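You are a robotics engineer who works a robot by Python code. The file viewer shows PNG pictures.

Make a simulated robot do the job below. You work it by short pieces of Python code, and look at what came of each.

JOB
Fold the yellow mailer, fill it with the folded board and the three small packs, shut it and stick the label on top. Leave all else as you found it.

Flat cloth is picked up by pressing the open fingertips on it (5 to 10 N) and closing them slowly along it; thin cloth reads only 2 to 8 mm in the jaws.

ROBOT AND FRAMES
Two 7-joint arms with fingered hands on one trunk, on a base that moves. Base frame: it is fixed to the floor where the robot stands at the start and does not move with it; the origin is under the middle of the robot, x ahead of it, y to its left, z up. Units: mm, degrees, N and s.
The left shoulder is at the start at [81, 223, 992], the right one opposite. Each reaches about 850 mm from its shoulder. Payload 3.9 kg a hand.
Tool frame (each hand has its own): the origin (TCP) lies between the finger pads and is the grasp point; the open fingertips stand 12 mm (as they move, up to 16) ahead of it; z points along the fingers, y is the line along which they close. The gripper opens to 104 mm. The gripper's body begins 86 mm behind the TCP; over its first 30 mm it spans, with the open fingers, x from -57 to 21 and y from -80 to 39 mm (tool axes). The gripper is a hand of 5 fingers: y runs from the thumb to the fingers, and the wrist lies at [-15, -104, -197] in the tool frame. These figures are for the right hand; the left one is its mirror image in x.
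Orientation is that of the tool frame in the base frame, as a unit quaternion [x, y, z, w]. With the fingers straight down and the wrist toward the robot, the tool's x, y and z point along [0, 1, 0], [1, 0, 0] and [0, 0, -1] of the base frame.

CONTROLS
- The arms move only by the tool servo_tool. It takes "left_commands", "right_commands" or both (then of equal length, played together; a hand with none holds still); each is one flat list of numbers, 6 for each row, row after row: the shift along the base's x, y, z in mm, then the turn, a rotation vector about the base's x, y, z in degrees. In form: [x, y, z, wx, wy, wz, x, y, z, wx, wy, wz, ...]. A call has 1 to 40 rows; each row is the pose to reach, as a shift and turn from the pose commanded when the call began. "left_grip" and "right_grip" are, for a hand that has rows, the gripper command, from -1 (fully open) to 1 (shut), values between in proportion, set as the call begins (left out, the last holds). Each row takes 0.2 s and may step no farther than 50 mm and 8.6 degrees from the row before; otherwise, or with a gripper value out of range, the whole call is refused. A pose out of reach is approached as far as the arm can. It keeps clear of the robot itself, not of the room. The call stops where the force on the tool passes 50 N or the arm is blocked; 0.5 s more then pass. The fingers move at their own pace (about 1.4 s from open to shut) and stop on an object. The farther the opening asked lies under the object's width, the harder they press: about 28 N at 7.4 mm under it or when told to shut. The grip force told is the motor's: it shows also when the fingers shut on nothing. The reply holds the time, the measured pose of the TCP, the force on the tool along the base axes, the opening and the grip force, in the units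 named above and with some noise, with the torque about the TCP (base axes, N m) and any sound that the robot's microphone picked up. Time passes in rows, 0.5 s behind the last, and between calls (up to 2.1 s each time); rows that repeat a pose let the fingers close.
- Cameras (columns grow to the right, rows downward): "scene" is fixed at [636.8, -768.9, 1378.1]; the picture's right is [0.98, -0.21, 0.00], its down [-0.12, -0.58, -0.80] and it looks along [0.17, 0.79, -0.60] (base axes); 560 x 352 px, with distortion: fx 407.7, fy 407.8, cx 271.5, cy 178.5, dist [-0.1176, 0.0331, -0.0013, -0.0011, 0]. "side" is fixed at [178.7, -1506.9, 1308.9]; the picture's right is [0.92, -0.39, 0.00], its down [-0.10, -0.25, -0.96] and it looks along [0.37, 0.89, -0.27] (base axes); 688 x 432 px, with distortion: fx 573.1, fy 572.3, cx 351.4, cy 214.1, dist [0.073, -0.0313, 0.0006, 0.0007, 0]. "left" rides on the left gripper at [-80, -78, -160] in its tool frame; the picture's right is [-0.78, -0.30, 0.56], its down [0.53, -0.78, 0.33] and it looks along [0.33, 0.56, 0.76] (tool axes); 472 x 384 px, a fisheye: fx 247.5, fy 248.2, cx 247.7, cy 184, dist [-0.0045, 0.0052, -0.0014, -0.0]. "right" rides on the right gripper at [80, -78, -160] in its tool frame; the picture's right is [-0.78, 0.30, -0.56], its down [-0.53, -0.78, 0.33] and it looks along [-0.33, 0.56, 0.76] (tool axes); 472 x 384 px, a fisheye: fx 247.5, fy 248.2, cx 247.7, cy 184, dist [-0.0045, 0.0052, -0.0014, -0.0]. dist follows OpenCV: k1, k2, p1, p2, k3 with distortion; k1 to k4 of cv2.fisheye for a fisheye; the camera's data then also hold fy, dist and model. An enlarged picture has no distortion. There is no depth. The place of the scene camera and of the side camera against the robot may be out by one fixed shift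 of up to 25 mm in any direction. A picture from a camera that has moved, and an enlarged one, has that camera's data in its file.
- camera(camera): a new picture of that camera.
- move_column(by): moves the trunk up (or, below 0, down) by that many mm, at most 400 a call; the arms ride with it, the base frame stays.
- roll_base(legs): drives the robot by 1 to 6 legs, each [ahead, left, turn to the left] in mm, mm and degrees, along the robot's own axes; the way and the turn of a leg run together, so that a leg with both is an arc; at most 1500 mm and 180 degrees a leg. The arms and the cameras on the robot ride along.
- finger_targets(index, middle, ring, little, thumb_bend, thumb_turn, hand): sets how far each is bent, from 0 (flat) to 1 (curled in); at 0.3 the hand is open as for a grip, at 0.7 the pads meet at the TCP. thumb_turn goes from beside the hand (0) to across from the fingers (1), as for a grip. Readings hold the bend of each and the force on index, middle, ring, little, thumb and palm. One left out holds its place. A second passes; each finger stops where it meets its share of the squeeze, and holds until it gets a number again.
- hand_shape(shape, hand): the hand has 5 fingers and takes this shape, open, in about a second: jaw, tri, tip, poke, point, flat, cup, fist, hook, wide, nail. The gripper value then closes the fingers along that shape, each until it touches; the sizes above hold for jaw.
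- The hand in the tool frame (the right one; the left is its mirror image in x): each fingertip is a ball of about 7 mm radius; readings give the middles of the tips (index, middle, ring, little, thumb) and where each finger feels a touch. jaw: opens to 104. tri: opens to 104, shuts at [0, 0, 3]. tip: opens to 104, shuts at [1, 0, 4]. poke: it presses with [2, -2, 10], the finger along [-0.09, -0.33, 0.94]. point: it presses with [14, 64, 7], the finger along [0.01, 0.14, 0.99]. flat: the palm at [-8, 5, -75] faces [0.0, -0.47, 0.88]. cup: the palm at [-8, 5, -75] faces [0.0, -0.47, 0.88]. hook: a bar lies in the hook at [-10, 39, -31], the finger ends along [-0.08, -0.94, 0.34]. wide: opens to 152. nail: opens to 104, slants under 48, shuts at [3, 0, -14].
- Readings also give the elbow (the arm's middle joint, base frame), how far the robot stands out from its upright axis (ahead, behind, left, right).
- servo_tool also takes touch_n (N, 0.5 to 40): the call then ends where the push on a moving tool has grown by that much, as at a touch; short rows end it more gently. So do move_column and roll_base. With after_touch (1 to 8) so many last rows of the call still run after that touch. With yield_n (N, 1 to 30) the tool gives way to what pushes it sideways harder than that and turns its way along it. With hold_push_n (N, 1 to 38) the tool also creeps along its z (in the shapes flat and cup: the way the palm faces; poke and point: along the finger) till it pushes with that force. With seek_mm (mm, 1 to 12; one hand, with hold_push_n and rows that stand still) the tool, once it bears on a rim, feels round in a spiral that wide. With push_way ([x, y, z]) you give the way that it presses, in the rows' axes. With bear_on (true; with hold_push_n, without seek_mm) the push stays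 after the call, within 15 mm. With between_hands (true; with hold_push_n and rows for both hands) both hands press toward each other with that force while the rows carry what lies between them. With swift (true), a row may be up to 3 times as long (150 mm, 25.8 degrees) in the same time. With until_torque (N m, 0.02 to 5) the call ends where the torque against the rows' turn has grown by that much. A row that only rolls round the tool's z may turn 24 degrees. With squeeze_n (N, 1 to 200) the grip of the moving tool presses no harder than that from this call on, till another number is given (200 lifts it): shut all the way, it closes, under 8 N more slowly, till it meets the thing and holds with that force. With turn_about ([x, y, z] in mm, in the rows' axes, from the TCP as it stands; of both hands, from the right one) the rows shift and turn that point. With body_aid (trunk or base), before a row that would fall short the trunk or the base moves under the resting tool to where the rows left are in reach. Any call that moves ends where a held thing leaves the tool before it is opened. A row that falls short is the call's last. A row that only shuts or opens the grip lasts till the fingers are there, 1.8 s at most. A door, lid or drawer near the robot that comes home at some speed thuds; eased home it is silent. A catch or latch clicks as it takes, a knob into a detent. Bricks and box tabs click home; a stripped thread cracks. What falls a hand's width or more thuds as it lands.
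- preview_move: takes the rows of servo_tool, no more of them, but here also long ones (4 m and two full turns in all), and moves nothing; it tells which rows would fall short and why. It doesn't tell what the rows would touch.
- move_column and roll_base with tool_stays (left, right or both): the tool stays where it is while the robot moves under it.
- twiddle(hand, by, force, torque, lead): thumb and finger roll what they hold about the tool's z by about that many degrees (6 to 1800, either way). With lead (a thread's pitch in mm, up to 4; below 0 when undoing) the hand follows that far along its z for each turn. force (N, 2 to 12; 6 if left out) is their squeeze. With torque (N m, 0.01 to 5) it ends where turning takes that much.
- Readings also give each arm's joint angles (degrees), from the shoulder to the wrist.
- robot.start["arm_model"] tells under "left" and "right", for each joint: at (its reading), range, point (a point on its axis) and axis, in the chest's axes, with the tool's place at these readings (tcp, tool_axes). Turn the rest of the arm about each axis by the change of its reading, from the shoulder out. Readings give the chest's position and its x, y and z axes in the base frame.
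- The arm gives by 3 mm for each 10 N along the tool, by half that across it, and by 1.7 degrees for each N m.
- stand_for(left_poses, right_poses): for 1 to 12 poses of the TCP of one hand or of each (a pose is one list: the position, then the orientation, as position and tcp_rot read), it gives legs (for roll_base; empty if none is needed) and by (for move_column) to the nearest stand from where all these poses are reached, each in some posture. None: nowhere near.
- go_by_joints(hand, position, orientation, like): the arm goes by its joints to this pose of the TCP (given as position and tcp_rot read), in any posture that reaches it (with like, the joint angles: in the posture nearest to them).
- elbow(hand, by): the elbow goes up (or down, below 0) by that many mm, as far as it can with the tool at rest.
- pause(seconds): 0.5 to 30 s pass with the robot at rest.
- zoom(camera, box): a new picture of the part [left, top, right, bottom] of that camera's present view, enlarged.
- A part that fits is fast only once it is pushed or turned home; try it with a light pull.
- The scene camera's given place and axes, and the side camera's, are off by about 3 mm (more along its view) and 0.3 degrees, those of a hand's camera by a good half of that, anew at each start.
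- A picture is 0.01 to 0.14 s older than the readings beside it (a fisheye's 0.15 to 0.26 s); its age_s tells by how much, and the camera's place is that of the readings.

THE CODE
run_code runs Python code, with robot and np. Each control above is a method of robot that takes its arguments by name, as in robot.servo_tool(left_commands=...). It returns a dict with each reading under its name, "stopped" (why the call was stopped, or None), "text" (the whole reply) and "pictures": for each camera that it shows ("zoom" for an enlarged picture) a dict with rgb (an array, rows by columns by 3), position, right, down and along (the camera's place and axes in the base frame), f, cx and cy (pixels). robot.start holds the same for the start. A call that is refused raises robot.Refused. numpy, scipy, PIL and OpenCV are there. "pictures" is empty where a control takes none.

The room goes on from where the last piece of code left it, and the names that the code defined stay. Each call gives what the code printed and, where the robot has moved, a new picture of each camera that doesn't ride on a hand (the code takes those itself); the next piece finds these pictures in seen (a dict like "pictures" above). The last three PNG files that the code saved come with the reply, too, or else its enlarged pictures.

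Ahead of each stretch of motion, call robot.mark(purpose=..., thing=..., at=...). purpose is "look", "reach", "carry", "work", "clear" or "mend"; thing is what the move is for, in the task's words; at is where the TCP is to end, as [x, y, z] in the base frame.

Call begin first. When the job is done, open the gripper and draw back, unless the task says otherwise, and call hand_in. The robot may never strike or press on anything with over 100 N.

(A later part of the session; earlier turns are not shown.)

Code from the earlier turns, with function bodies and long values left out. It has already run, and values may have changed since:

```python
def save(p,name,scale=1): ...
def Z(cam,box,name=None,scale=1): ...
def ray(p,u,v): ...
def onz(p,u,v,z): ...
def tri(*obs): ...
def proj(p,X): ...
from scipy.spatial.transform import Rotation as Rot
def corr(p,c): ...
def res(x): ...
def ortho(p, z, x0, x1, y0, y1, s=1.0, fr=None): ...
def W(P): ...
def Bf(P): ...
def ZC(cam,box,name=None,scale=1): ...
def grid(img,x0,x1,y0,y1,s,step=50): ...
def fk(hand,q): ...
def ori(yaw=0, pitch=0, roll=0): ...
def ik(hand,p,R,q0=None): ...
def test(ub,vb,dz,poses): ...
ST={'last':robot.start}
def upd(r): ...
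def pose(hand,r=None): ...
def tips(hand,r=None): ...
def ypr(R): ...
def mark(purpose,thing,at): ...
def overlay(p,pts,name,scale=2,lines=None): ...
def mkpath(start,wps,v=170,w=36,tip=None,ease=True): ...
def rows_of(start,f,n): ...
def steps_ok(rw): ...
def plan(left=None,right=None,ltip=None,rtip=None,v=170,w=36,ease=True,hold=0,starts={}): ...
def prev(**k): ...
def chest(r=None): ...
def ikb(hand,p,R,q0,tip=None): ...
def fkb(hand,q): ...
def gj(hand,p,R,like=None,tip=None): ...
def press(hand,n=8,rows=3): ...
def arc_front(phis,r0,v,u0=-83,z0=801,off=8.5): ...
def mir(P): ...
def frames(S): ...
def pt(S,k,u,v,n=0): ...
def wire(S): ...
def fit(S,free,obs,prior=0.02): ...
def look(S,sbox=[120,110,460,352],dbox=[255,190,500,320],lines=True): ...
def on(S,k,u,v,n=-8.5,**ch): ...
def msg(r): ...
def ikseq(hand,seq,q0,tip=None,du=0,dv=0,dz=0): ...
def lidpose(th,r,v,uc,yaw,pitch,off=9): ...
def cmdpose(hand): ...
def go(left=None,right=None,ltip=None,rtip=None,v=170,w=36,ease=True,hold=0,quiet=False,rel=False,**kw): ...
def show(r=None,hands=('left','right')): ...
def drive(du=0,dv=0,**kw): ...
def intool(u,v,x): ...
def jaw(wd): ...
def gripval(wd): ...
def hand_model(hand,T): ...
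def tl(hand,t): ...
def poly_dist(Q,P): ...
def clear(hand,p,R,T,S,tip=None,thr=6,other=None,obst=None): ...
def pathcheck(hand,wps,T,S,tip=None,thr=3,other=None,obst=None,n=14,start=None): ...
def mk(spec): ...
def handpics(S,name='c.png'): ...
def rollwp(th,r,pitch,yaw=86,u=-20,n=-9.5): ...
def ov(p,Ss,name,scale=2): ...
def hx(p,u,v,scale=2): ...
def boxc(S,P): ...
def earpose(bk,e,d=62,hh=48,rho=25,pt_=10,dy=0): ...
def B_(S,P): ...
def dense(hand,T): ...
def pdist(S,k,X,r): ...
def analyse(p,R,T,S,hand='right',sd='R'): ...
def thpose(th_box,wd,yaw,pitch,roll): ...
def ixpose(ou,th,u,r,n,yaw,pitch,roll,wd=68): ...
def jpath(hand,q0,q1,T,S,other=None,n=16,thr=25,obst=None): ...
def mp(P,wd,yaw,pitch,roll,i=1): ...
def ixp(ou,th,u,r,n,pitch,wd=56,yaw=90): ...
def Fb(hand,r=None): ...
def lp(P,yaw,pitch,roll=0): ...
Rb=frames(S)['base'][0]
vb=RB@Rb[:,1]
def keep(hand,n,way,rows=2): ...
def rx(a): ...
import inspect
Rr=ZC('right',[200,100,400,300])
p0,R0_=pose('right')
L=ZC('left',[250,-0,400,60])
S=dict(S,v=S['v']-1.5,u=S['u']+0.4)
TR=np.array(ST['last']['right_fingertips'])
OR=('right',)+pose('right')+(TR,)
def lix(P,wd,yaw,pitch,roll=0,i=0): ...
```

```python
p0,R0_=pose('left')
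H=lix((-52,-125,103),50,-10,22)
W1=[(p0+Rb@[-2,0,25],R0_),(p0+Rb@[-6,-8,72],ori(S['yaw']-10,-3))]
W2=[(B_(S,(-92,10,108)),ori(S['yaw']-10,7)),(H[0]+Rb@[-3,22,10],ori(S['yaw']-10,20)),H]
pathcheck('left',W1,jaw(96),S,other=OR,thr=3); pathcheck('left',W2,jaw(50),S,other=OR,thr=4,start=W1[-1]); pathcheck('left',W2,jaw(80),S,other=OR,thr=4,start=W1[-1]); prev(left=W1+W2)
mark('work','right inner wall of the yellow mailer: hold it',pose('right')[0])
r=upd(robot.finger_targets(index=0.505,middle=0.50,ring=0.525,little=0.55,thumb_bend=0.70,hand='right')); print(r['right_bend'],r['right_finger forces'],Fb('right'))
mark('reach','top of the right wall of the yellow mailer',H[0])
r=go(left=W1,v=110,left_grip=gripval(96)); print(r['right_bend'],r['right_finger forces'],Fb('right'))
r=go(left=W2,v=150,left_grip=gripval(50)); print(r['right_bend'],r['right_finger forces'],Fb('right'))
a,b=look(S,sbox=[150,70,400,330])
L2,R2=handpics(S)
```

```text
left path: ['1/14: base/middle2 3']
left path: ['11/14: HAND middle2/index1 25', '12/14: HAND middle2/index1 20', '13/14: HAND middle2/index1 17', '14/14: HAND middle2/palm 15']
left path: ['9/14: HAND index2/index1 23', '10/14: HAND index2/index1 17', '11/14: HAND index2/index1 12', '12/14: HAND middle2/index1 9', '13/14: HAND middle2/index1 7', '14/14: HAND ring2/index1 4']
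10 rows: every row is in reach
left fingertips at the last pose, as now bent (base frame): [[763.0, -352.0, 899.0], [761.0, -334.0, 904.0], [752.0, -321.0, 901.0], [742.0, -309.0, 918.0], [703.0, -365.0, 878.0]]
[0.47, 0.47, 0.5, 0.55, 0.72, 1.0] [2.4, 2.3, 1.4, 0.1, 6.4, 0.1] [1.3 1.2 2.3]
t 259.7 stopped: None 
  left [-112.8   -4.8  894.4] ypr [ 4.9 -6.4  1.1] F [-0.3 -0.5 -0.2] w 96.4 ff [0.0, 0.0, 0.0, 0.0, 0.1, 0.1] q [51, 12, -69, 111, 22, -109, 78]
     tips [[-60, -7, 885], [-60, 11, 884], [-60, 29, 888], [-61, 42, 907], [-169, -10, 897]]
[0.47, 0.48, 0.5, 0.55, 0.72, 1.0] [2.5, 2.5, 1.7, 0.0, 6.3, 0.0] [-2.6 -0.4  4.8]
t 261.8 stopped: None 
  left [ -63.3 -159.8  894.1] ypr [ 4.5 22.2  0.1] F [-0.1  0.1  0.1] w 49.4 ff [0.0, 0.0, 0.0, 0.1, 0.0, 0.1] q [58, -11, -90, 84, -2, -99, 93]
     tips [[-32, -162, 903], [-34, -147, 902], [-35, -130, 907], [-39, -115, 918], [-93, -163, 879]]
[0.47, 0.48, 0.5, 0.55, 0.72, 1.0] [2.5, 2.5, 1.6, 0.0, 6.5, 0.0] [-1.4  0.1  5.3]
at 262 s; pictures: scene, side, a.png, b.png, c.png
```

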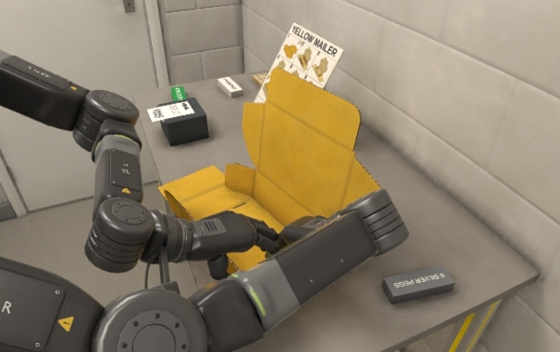

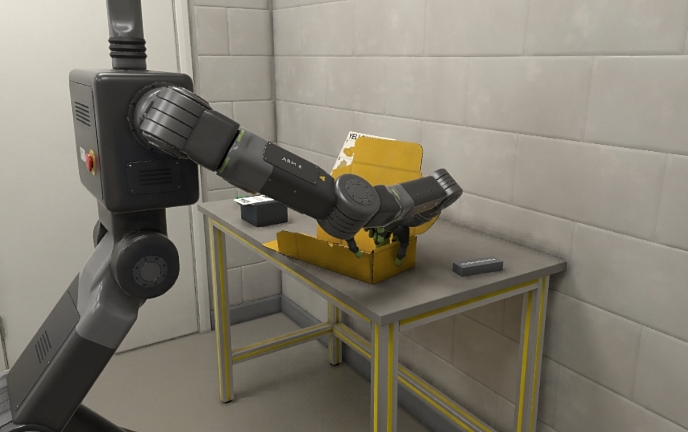

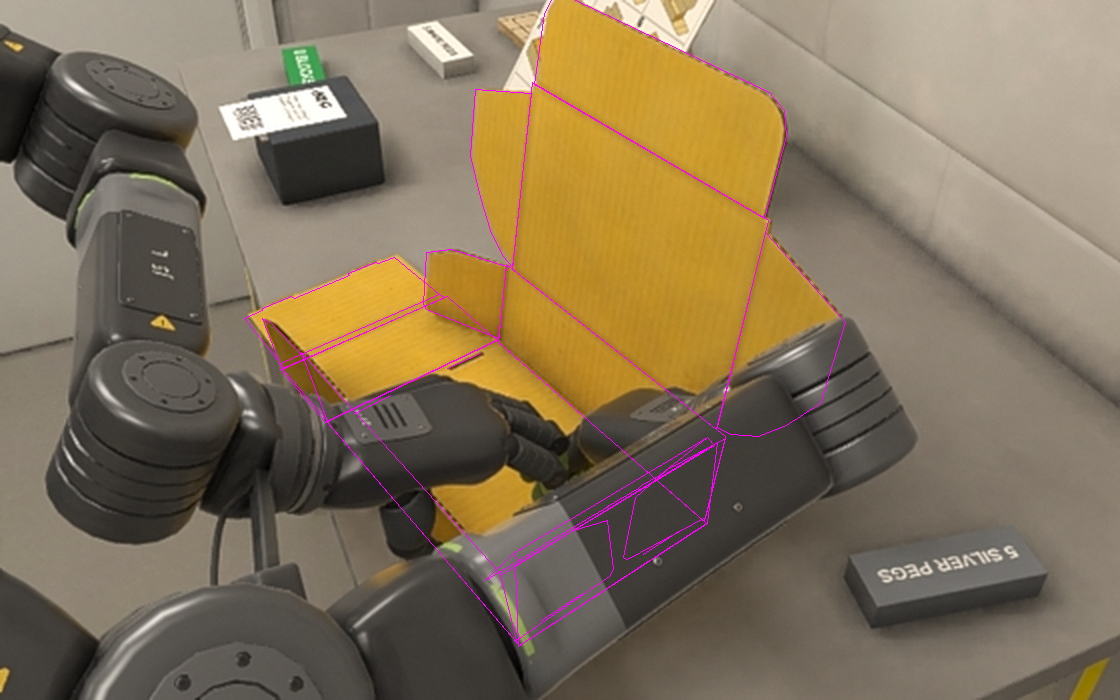

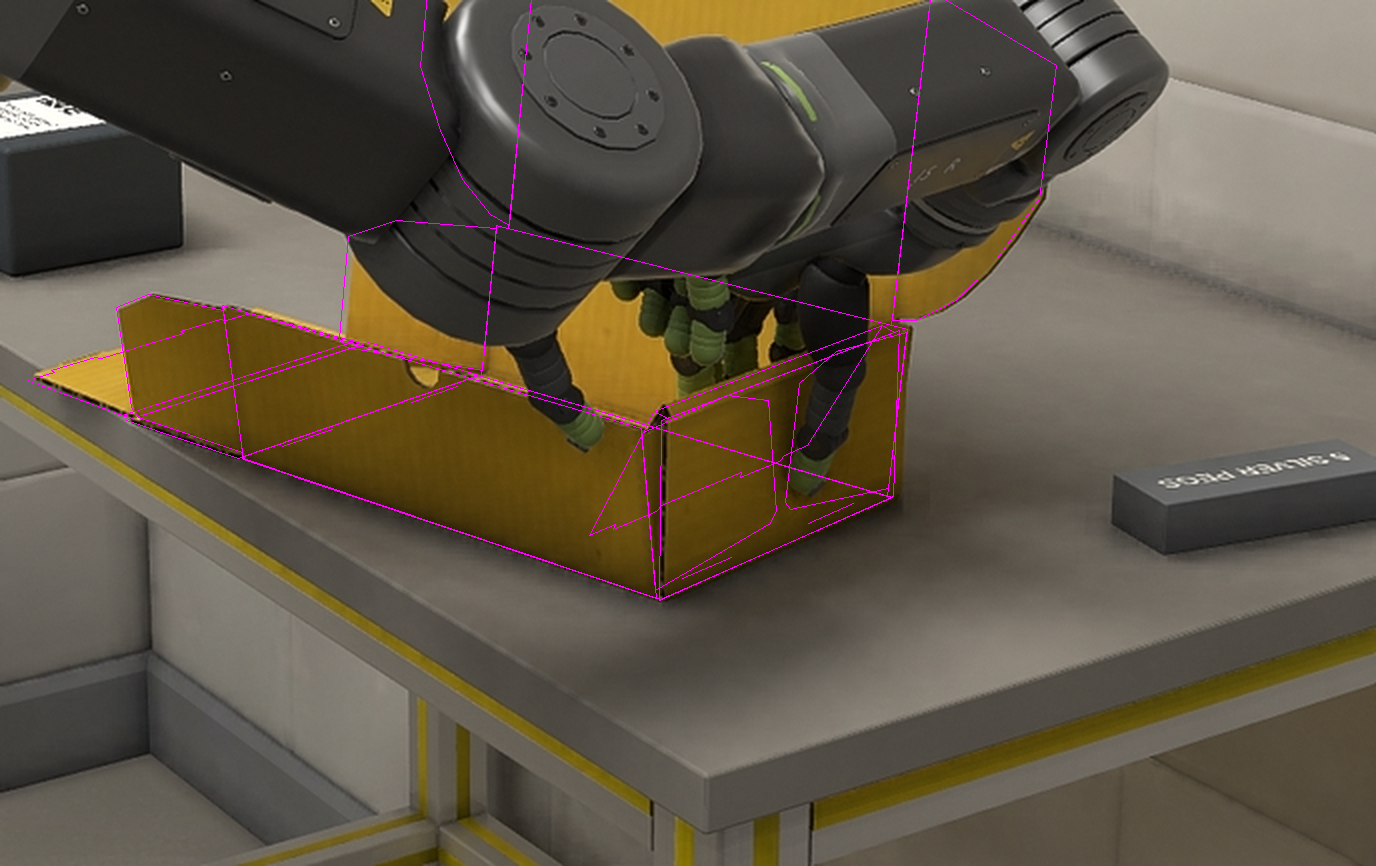

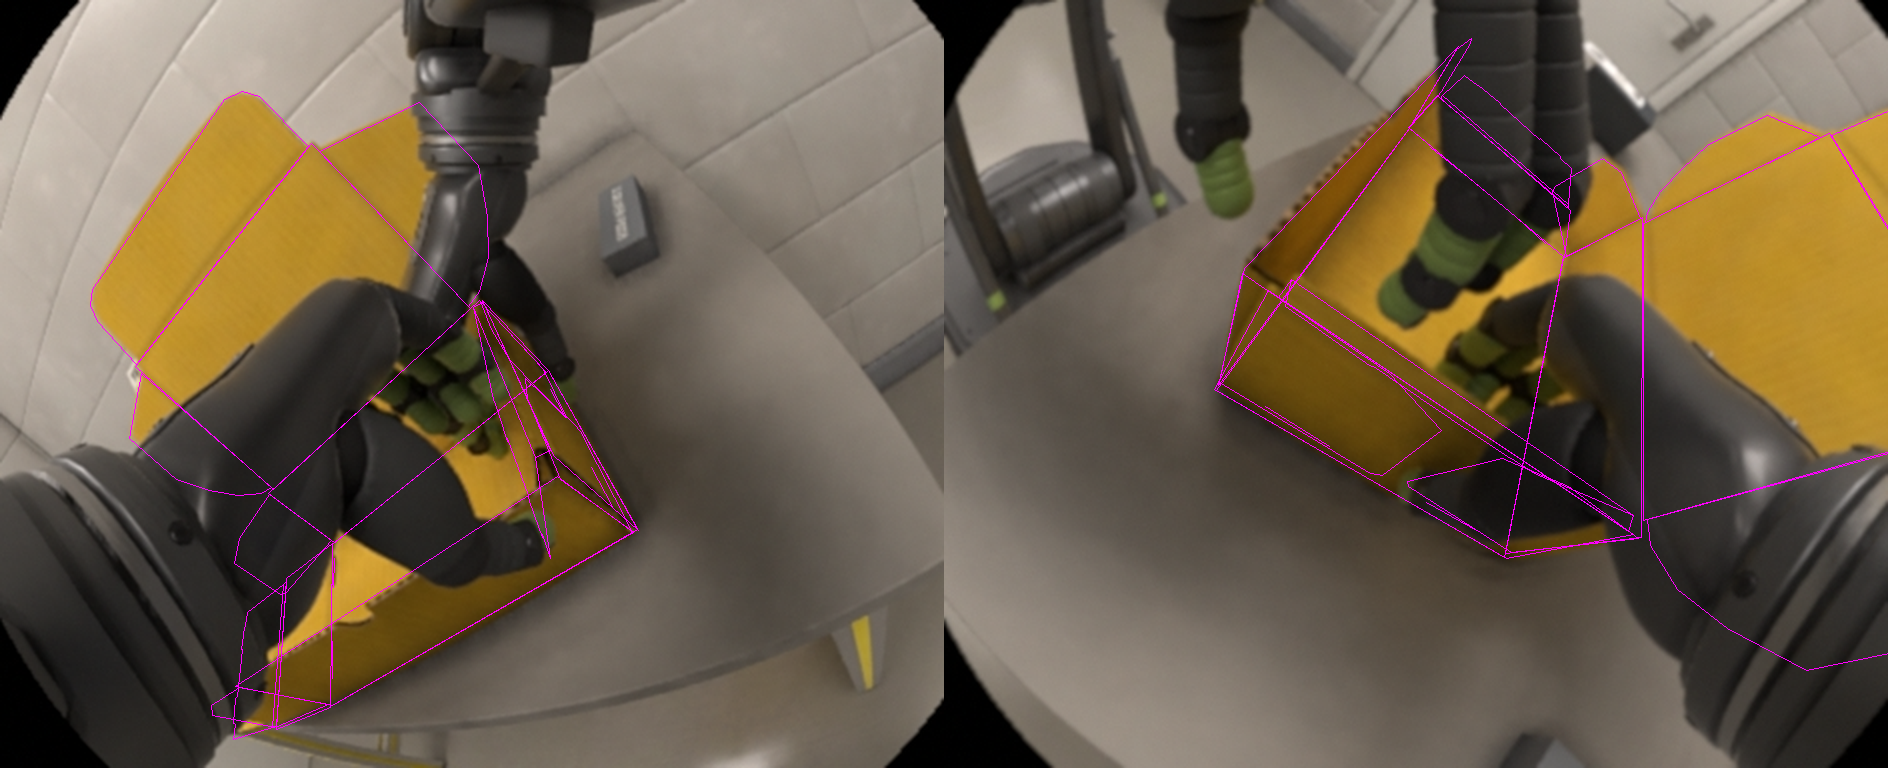

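```python
zl=ZC('left',[220,140,310,260]); zs=ZC('side',[355,235,395,285]); zr=ZC('right',[130,100,290,230])
ix=tips('left')[0]; print(boxc(S,tips('left')).round(1))
def ridge(v_,z_): return [np.array([B_(S,(-79,v_,z_)),B_(S,(79,v_,z_))])]
for p_,n in ((zl,'a.png'),(zs,'b.png'),(zr,'c.png')):
    overlay(p_,[ix,tips('left')[4]],n,2,ridge(-125,85))
```

```text
[[ -53.1 -124.3  101.5]
 [ -51.8 -109.1  101.1]
 [ -48.2  -92.4  105.7]
 [ -48.3  -76.3  117. ]
 [-112.3 -109.2   77.9]]
at 262 s; pictures: a.png, b.png, c.png
```

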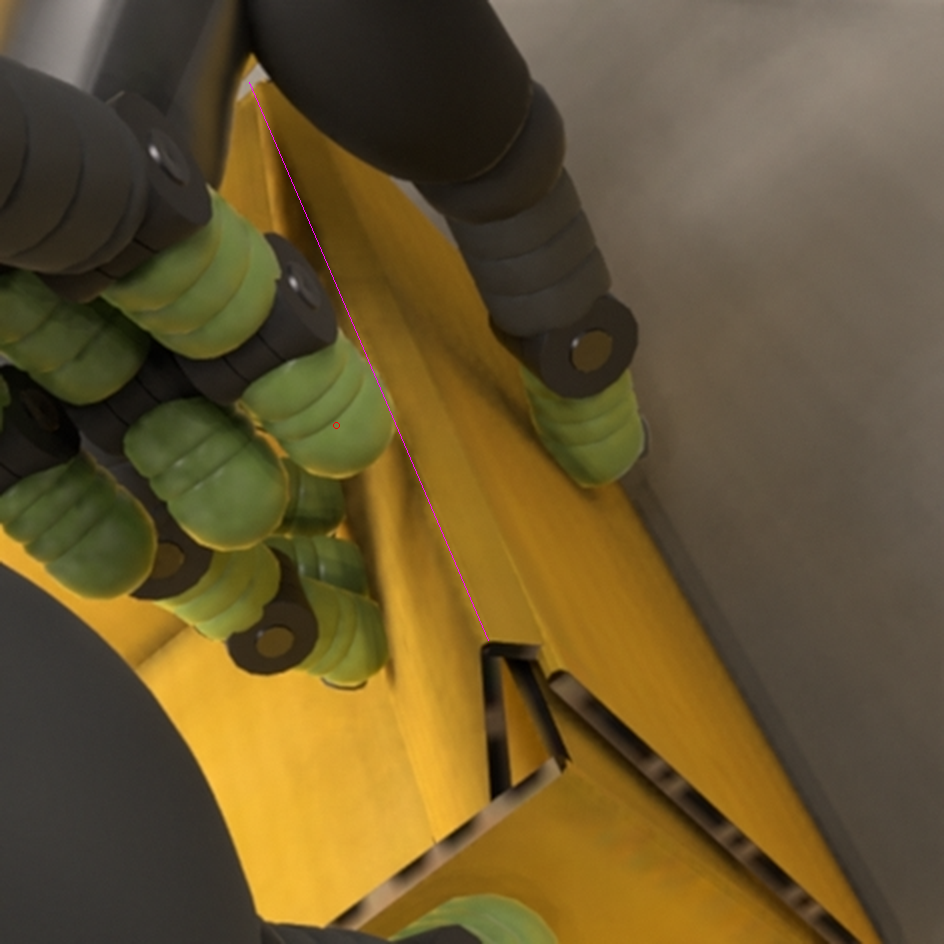

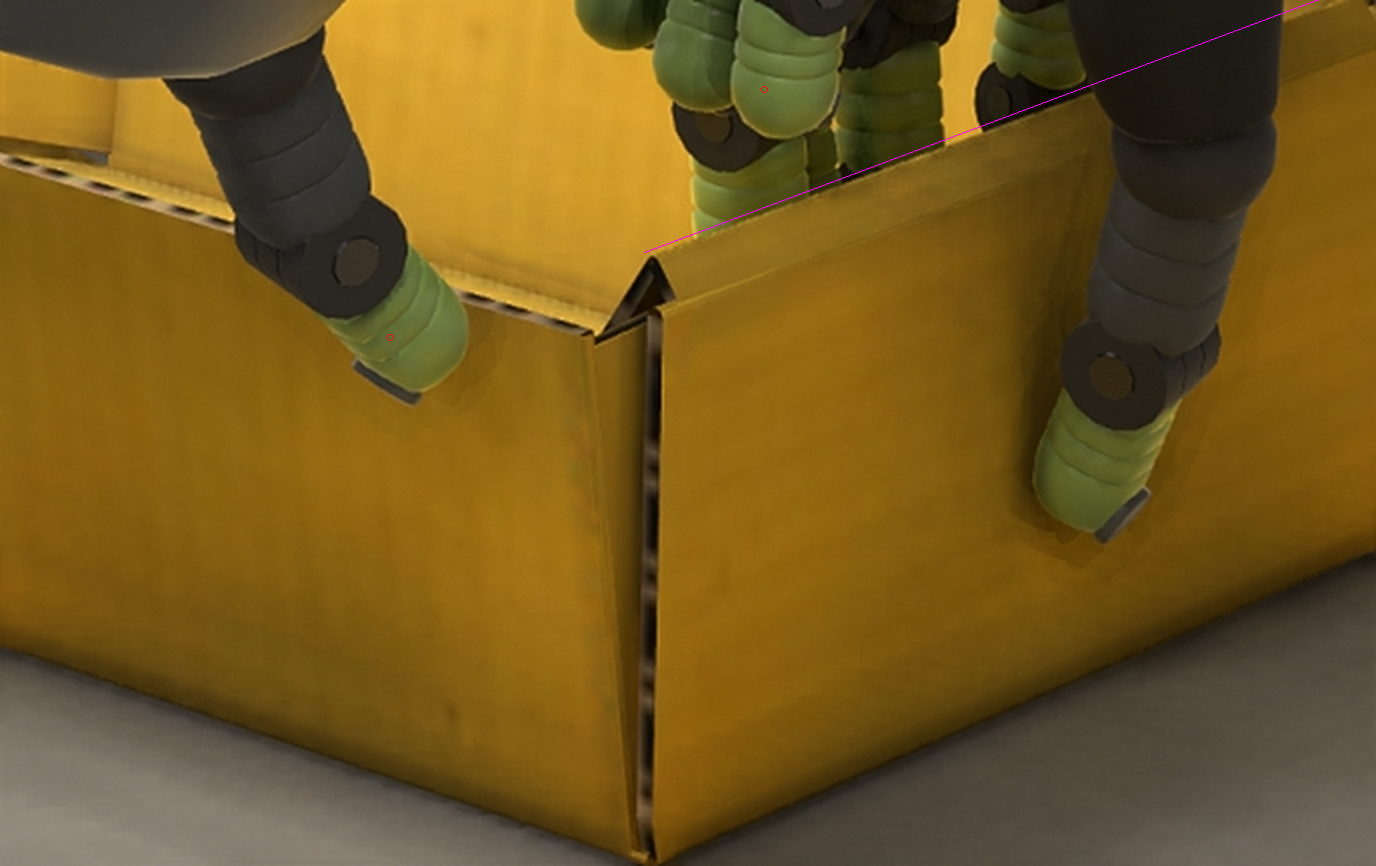

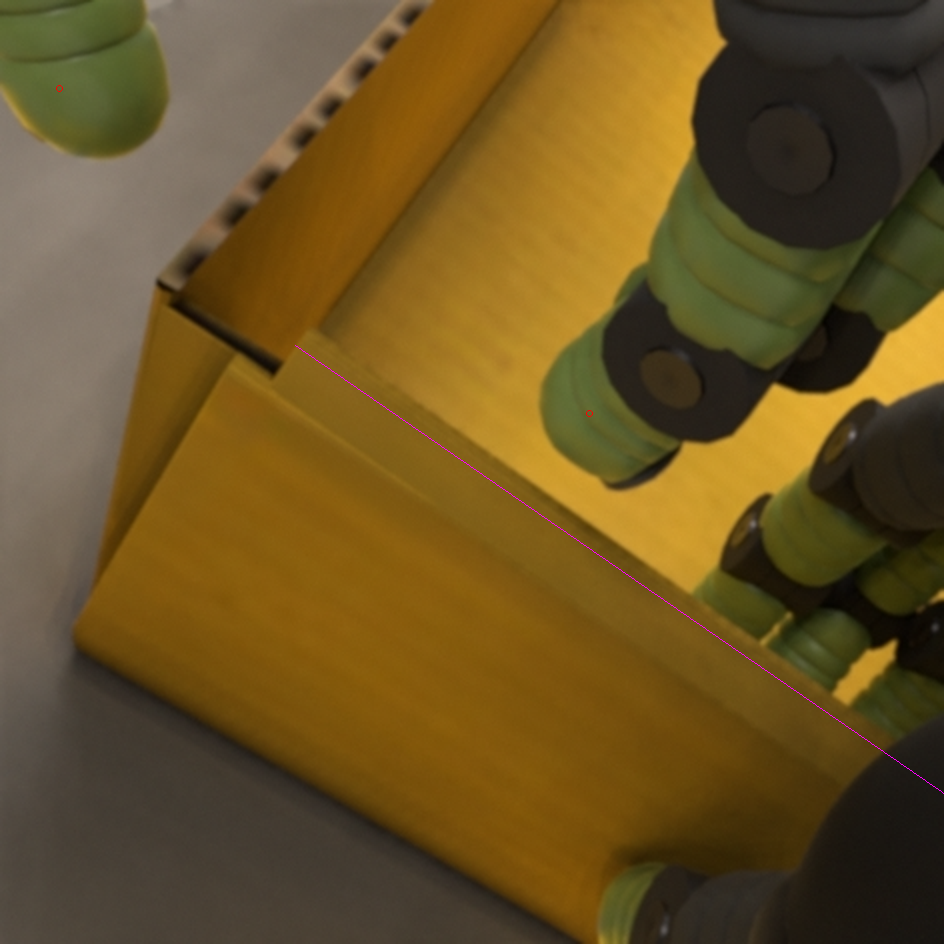

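```python
p0,R0_=pose('left')
mark('work','top of the right wall of the yellow mailer: press it down',p0+Rb@[0,-0.7,-13])
r=go(left=[(p0+Rb@[0,-0.7,-7],R0_)],v=25,rel=True)
r=keep('left',10,[0,0,-1],rows=2); show(r); print(Fb('left'),Fb('right'),boxc(S,tips('left')).round(1)[0]); msg(r)
r=upd(robot.finger_targets(index=0.41,middle=0.41,ring=0.44,little=0.45,hand='right')); print(r['right_bend'],r['right_finger forces'],Fb('right'),Fb('left'),boxc(S,tips('left')).round(1)[0],boxc(S,tips('right')).round())
zl=ZC('left',[220,140,310,260]); zs=ZC('side',[355,235,395,285])
overlay(zl,None,'a.png',2,ridge(-125,85)); overlay(zs,None,'b.png',2,ridge(-125,85))
```

```text
t 263.3 stopped: None 
  left [ -59.6 -161.5  886.5] ypr [ 4.5 22.3  0. ] F [-0.6 -0.4 -0.3] w 49.4 ff [0.0, 0.0, 0.0, 0.1, 0.1, 0.0] q [58, -12, -91, 83, -2, -98, 93]
     tips [[-28, -164, 895], [-31, -149, 895], [-31, -132, 899], [-35, -116, 910], [-89, -164, 871]]
t 264.1 stopped: None 
  left [ -61.9 -160.6  882.8] ypr [ 4.4 22.5 -0.2] F [-0.8  0.1  2.9] w 50.1 ff [6.4, 0.0, 0.1, 0.0, 0.1, 0.0] q [57, -12, -91, 82, -3, -98, 94]
     tips [[-30, -163, 892], [-33, -148, 891], [-34, -131, 895], [-38, -115, 907], [-91, -163, 868]]
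  right [  21.6 -148.8  840.9] ypr [105.4   3.5   0.2] F [-0.7 -0.2  4.4] w 33.8 ff [2.4, 2.5, 1.6, 0.1, 6.5, 0.0] q [58, 21, -46, 49, 88, -90, -90]
     tips [[7, -115, 839], [23, -111, 839], [39, -109, 843], [55, -111, 854], [26, -160, 835]]
[-0.8  0.3  2.9] [-0.7 -0.   4.4] [ -52.  -125.4   90.8]
['left_mean force: [-0.84, -0.11, 2.86]', 'left_touch: [[-5.4, 33.5, 10.8], -, -, -, -]', 'right_mean force: [-0.65, -0.32, 4.41]', 'right_touch: [[4.8, 31.8, 7.5], [-9.2, 32.1, 7.1], [-27.1, 29.5, 3.2], -, [-1.9, -6.8, 5.4]]']
[0.41, 0.41, 0.44, 0.55, 0.7, 1.0] [0.0, 0.1, 0.0, 2.4, 2.6, 0.0] [0.5 0.  2.4] [-2.6  1.9  8.9] [ -50.9 -126.6   91.3] [[  -3.  -80.   38.]
 [  12.  -80.   37.]
 [  29.  -81.   40.]
 [  42.  -95.   52.]
 [   6. -137.   34.]]
at 265 s; pictures: scene, side, a.png, b.png
```

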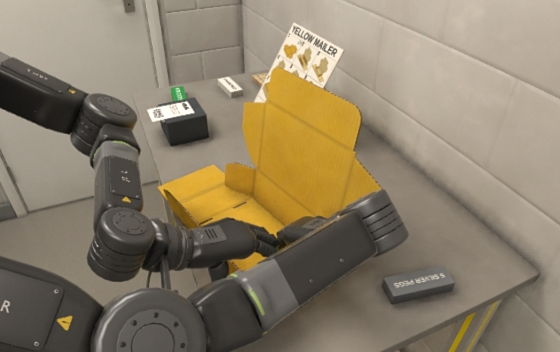

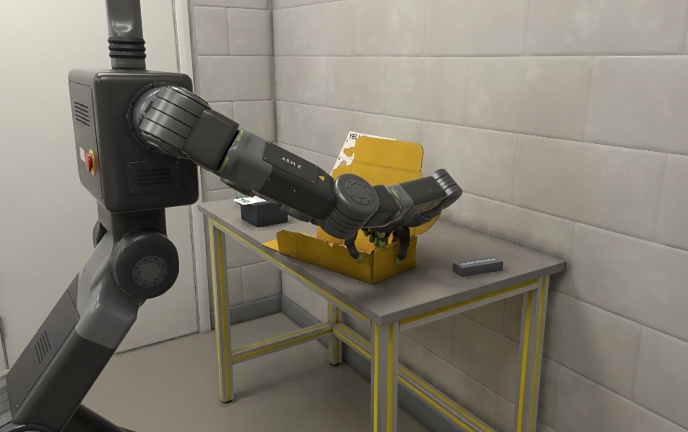

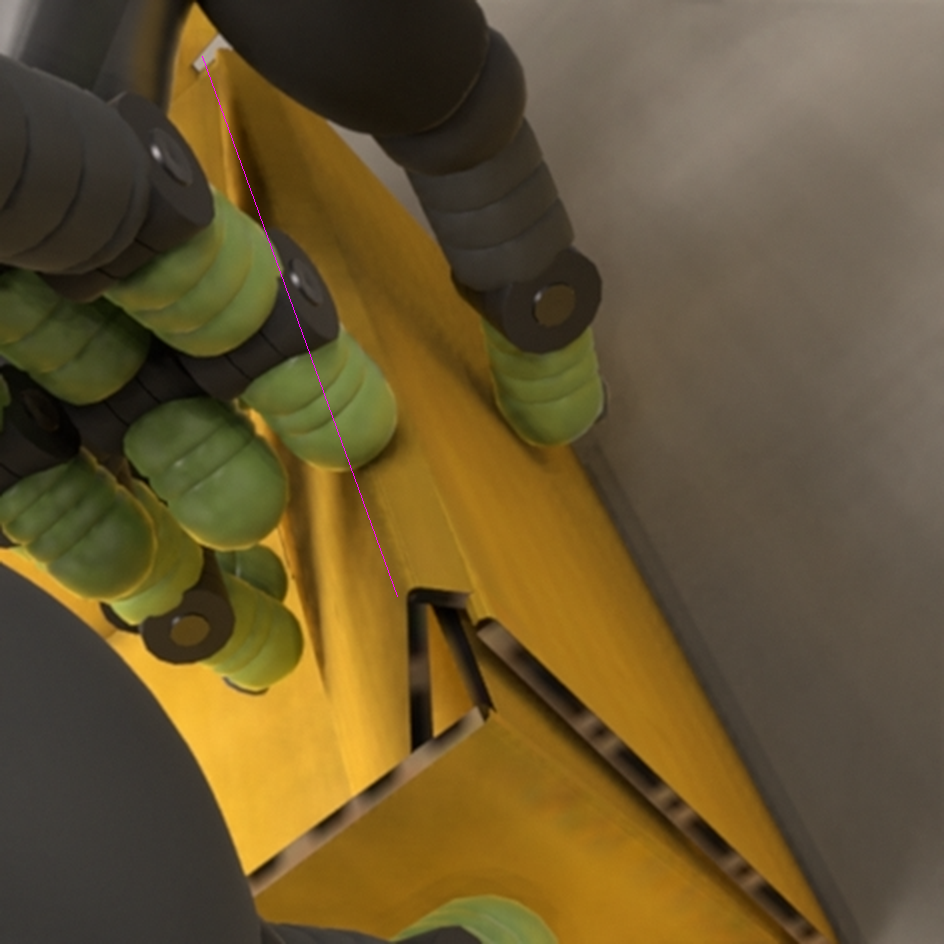

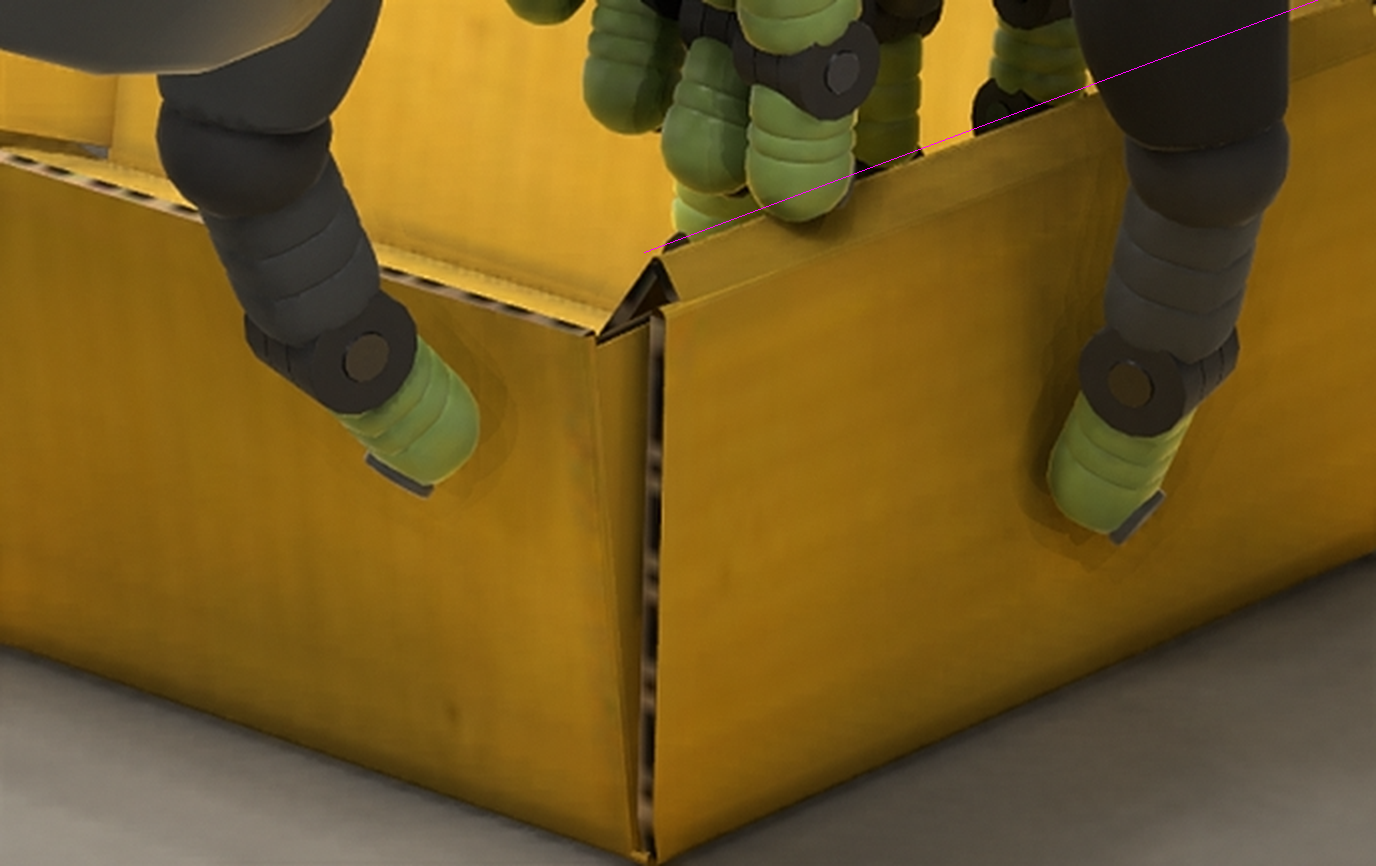

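```python
rows=np.array([np.r_[vb*x,0,0,0] for x in (0.3,.6,1,1.3,1.6,1.6)])
r=upd(robot.servo_tool(left_commands=[round(float(x),2) for x in rows.ravel()],hold_push_n=22,push_way=[0,0,-1],bear_on=True)); show(r); msg(r)
print(r['right_bend'],r['right_finger forces'],Fb('right'),Fb('left'),boxc(S,tips('left')).round(1)[0],boxc(S,tips('right')).round())
zl=ZC('left',[220,140,310,260]); zs=ZC('side',[355,235,395,285])
overlay(zl,None,'a.png',2,ridge(-125,85)); overlay(zs,None,'b.png',2,ridge(-125,85)); a=ZC('scene',[150,70,400,330]); ov(a,S,'c.png')
```

```text
t 266.8 stopped: stopped in row 5 (right hand): the held thing left the tool; the commanded pose is now the measured one 
  left [ -59.1 -162.9  882.6] ypr [ 4.6 24.6 -0.7] F [-0.2  1.8  5. ] w 49.1 ff [5.1, 0.0, 0.1, 0.0, 0.0, 0.0] q [57, -12, -92, 82, -5, -98, 95]
     tips [[-29, -166, 892], [-31, -150, 892], [-31, -133, 896], [-36, -117, 907], [-88, -166, 866]]
  right [  22.7 -148.8  838.1] ypr [105.3   3.5   0.5] F [-1.1  1.4  1.2] w 43.2 ff [0.4, 0.8, 0.0, 0.0, 0.5, 0.0] q [58, 21, -46, 49, 88, -90, -90]
     tips [[6, -107, 838], [22, -104, 837], [38, -100, 840], [51, -101, 851], [27, -162, 833]]
['left_touch: [[-5.1, 31.8, 10.6], -, -, -, -]', 'right_touch: [[4.6, 38.3, 7.1], [-11.1, 38.5, 8.7], -, -, [-1.3, -6.8, 4.7]]']
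[0.42, 0.42, 0.44, 0.46, 0.69, 1.0] [0.4, 0.8, 0.0, 0.0, 0.5, 0.0] [-0.8  1.7  1.2] [0.3 1.8 5. ] [ -51.7 -128.2   90.6] [[  -3.  -81.   37.]
 [  13.  -81.   36.]
 [  30.  -82.   39.]
 [  43.  -86.   50.]
 [   4. -139.   32.]]
at 267 s; pictures: scene, side, a.png, b.png, c.png
```

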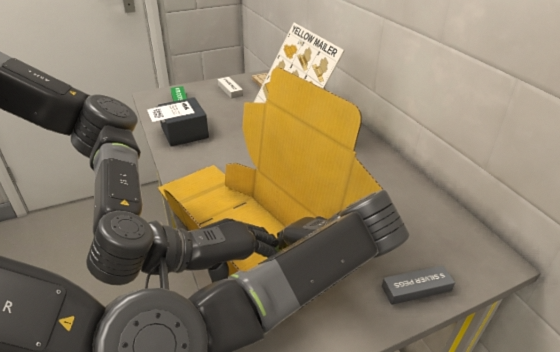

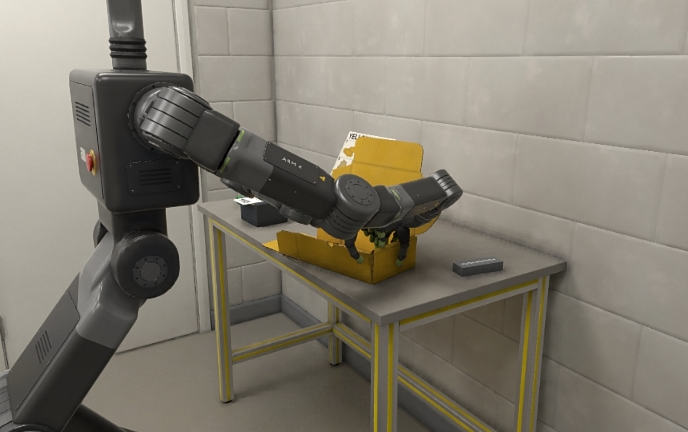

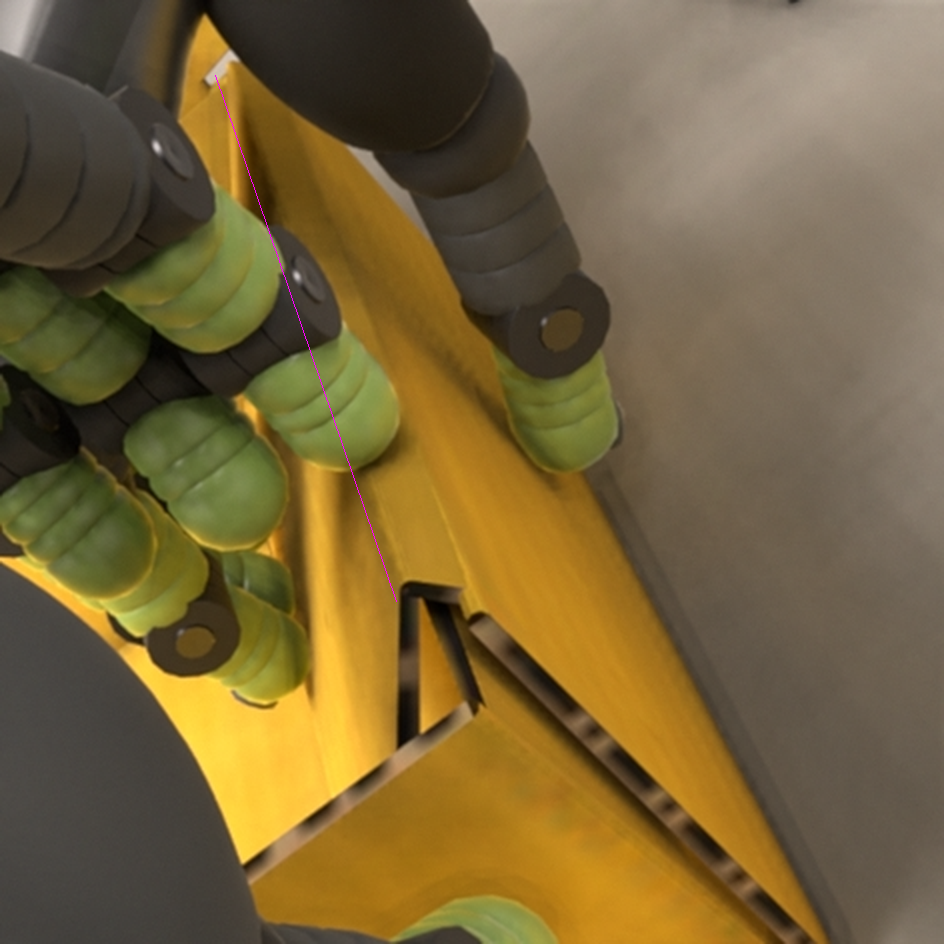

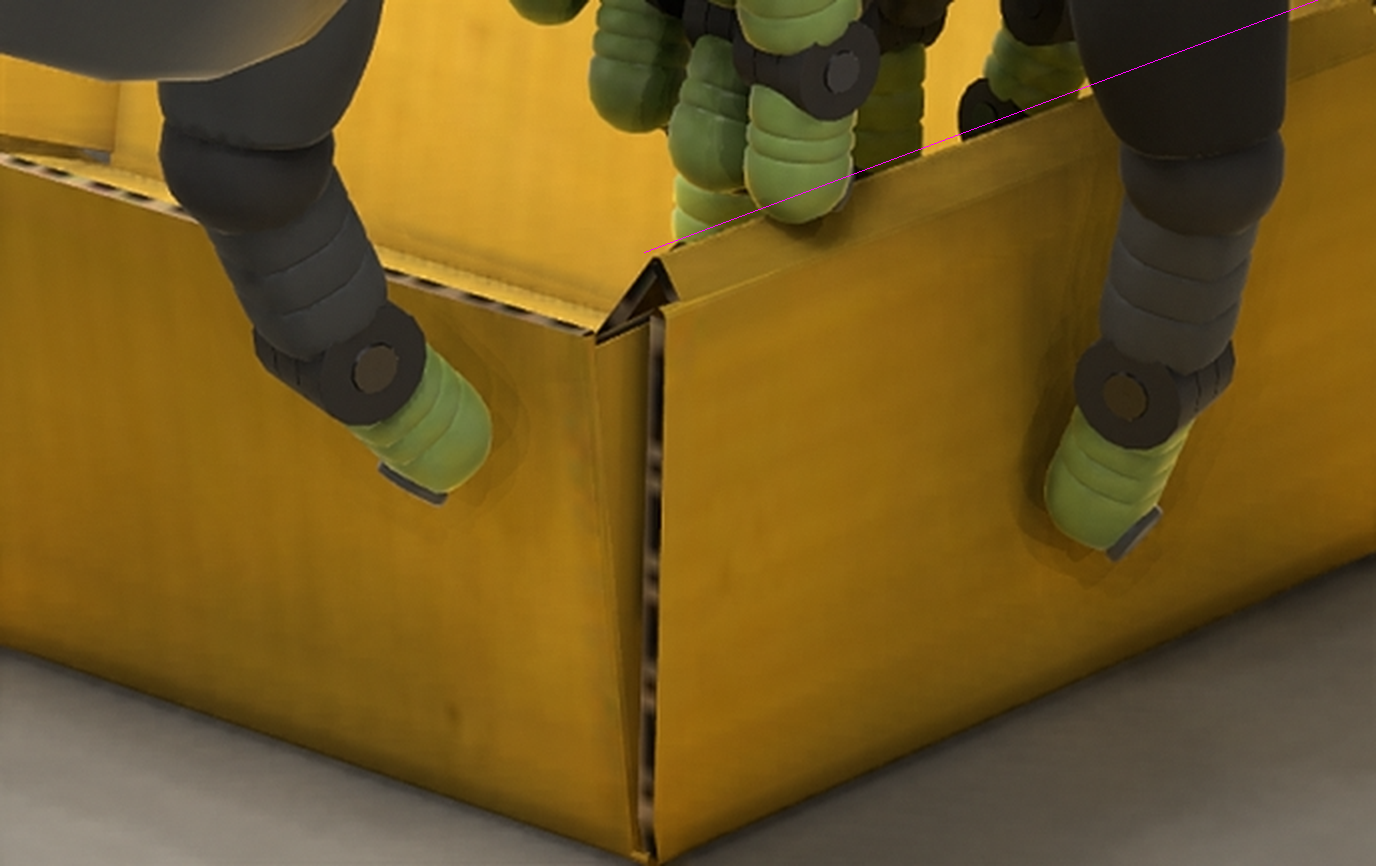

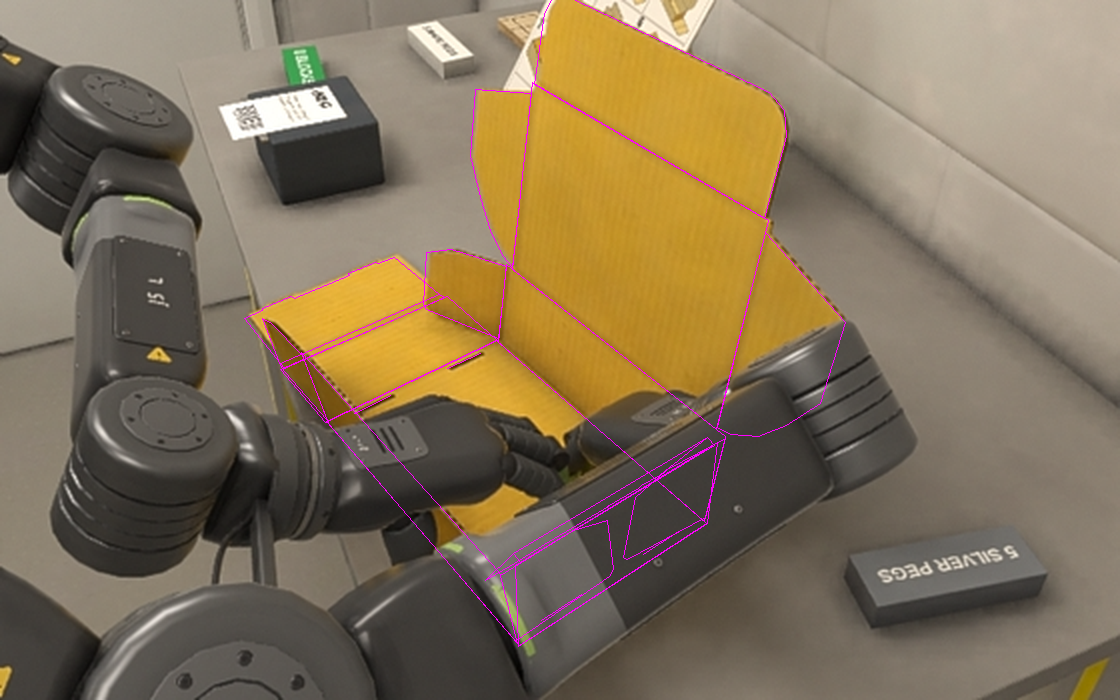

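```python
way=np.array([0,0,-1.])+0.22*vb; way/=np.linalg.norm(way)
r=keep('left',27,way,rows=6); show(r); msg(r)
print(r['right_bend'],r['right_finger forces'],Fb('right'),Fb('left'),boxc(S,tips('left')).round(1)[0],boxc(S,tips('right')).round())
zl=ZC('left',[220,140,310,260]); zs=ZC('side',[355,235,395,285])
overlay(zl,None,'a.png',2,ridge(-125,85)); overlay(zs,None,'b.png',2,ridge(-125,85)); a=ZC('scene',[150,70,400,330]); ov(a,S,'c.png')
```

```text
t 268.5 stopped: None 
  left [ -63.7 -161.7  878.4] ypr [ 4.3 26.6 -1.5] F [-4.4  0.7 20.1] w 50.9 ff [26.9, 0.0, 0.1, 0.0, 0.0, 0.0] q [56, -11, -93, 82, -8, -97, 96]
     tips [[-29, -164, 891], [-35, -149, 888], [-36, -132, 892], [-41, -116, 903], [-92, -165, 861]]
  right [  19.8 -148.7  839.8] ypr [105.3   3.4   0.1] F [ 0.8 -1.7  0.3] w 43.0 ff [0.2, 0.8, 0.3, 0.0, 5.0, 0.0] q [58, 21, -46, 48, 88, -90, -91]
     tips [[3, -106, 839], [17, -104, 838], [35, -100, 841], [50, -99, 853], [25, -160, 835]]
['left_mean force: [-4.47, -0.13, 20.13]', 'left_touch: [[-5.0, 37.4, 11.0], -, -, -, -]', 'right_mean force: [1.15, -1.55, 0.29]', 'right_touch: [-, [-9.5, 38.8, 8.2], -, -, [-1.8, -6.8, 4.4]]']
[0.41, 0.41, 0.44, 0.46, 0.71, 1.0] [0.2, 0.8, 0.3, 0.0, 5.0, 0.0] [ 0.4 -1.9  0.3] [-4.1  1.8 20.1] [ -51.3 -126.8   90.2] [[  -5.  -79.   38.]
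 [   9.  -80.   37.]
 [  27.  -81.   40.]
 [  42.  -83.   52.]
 [   3. -136.   34.]]
at 268 s; pictures: scene, side, a.png, b.png, c.png
```

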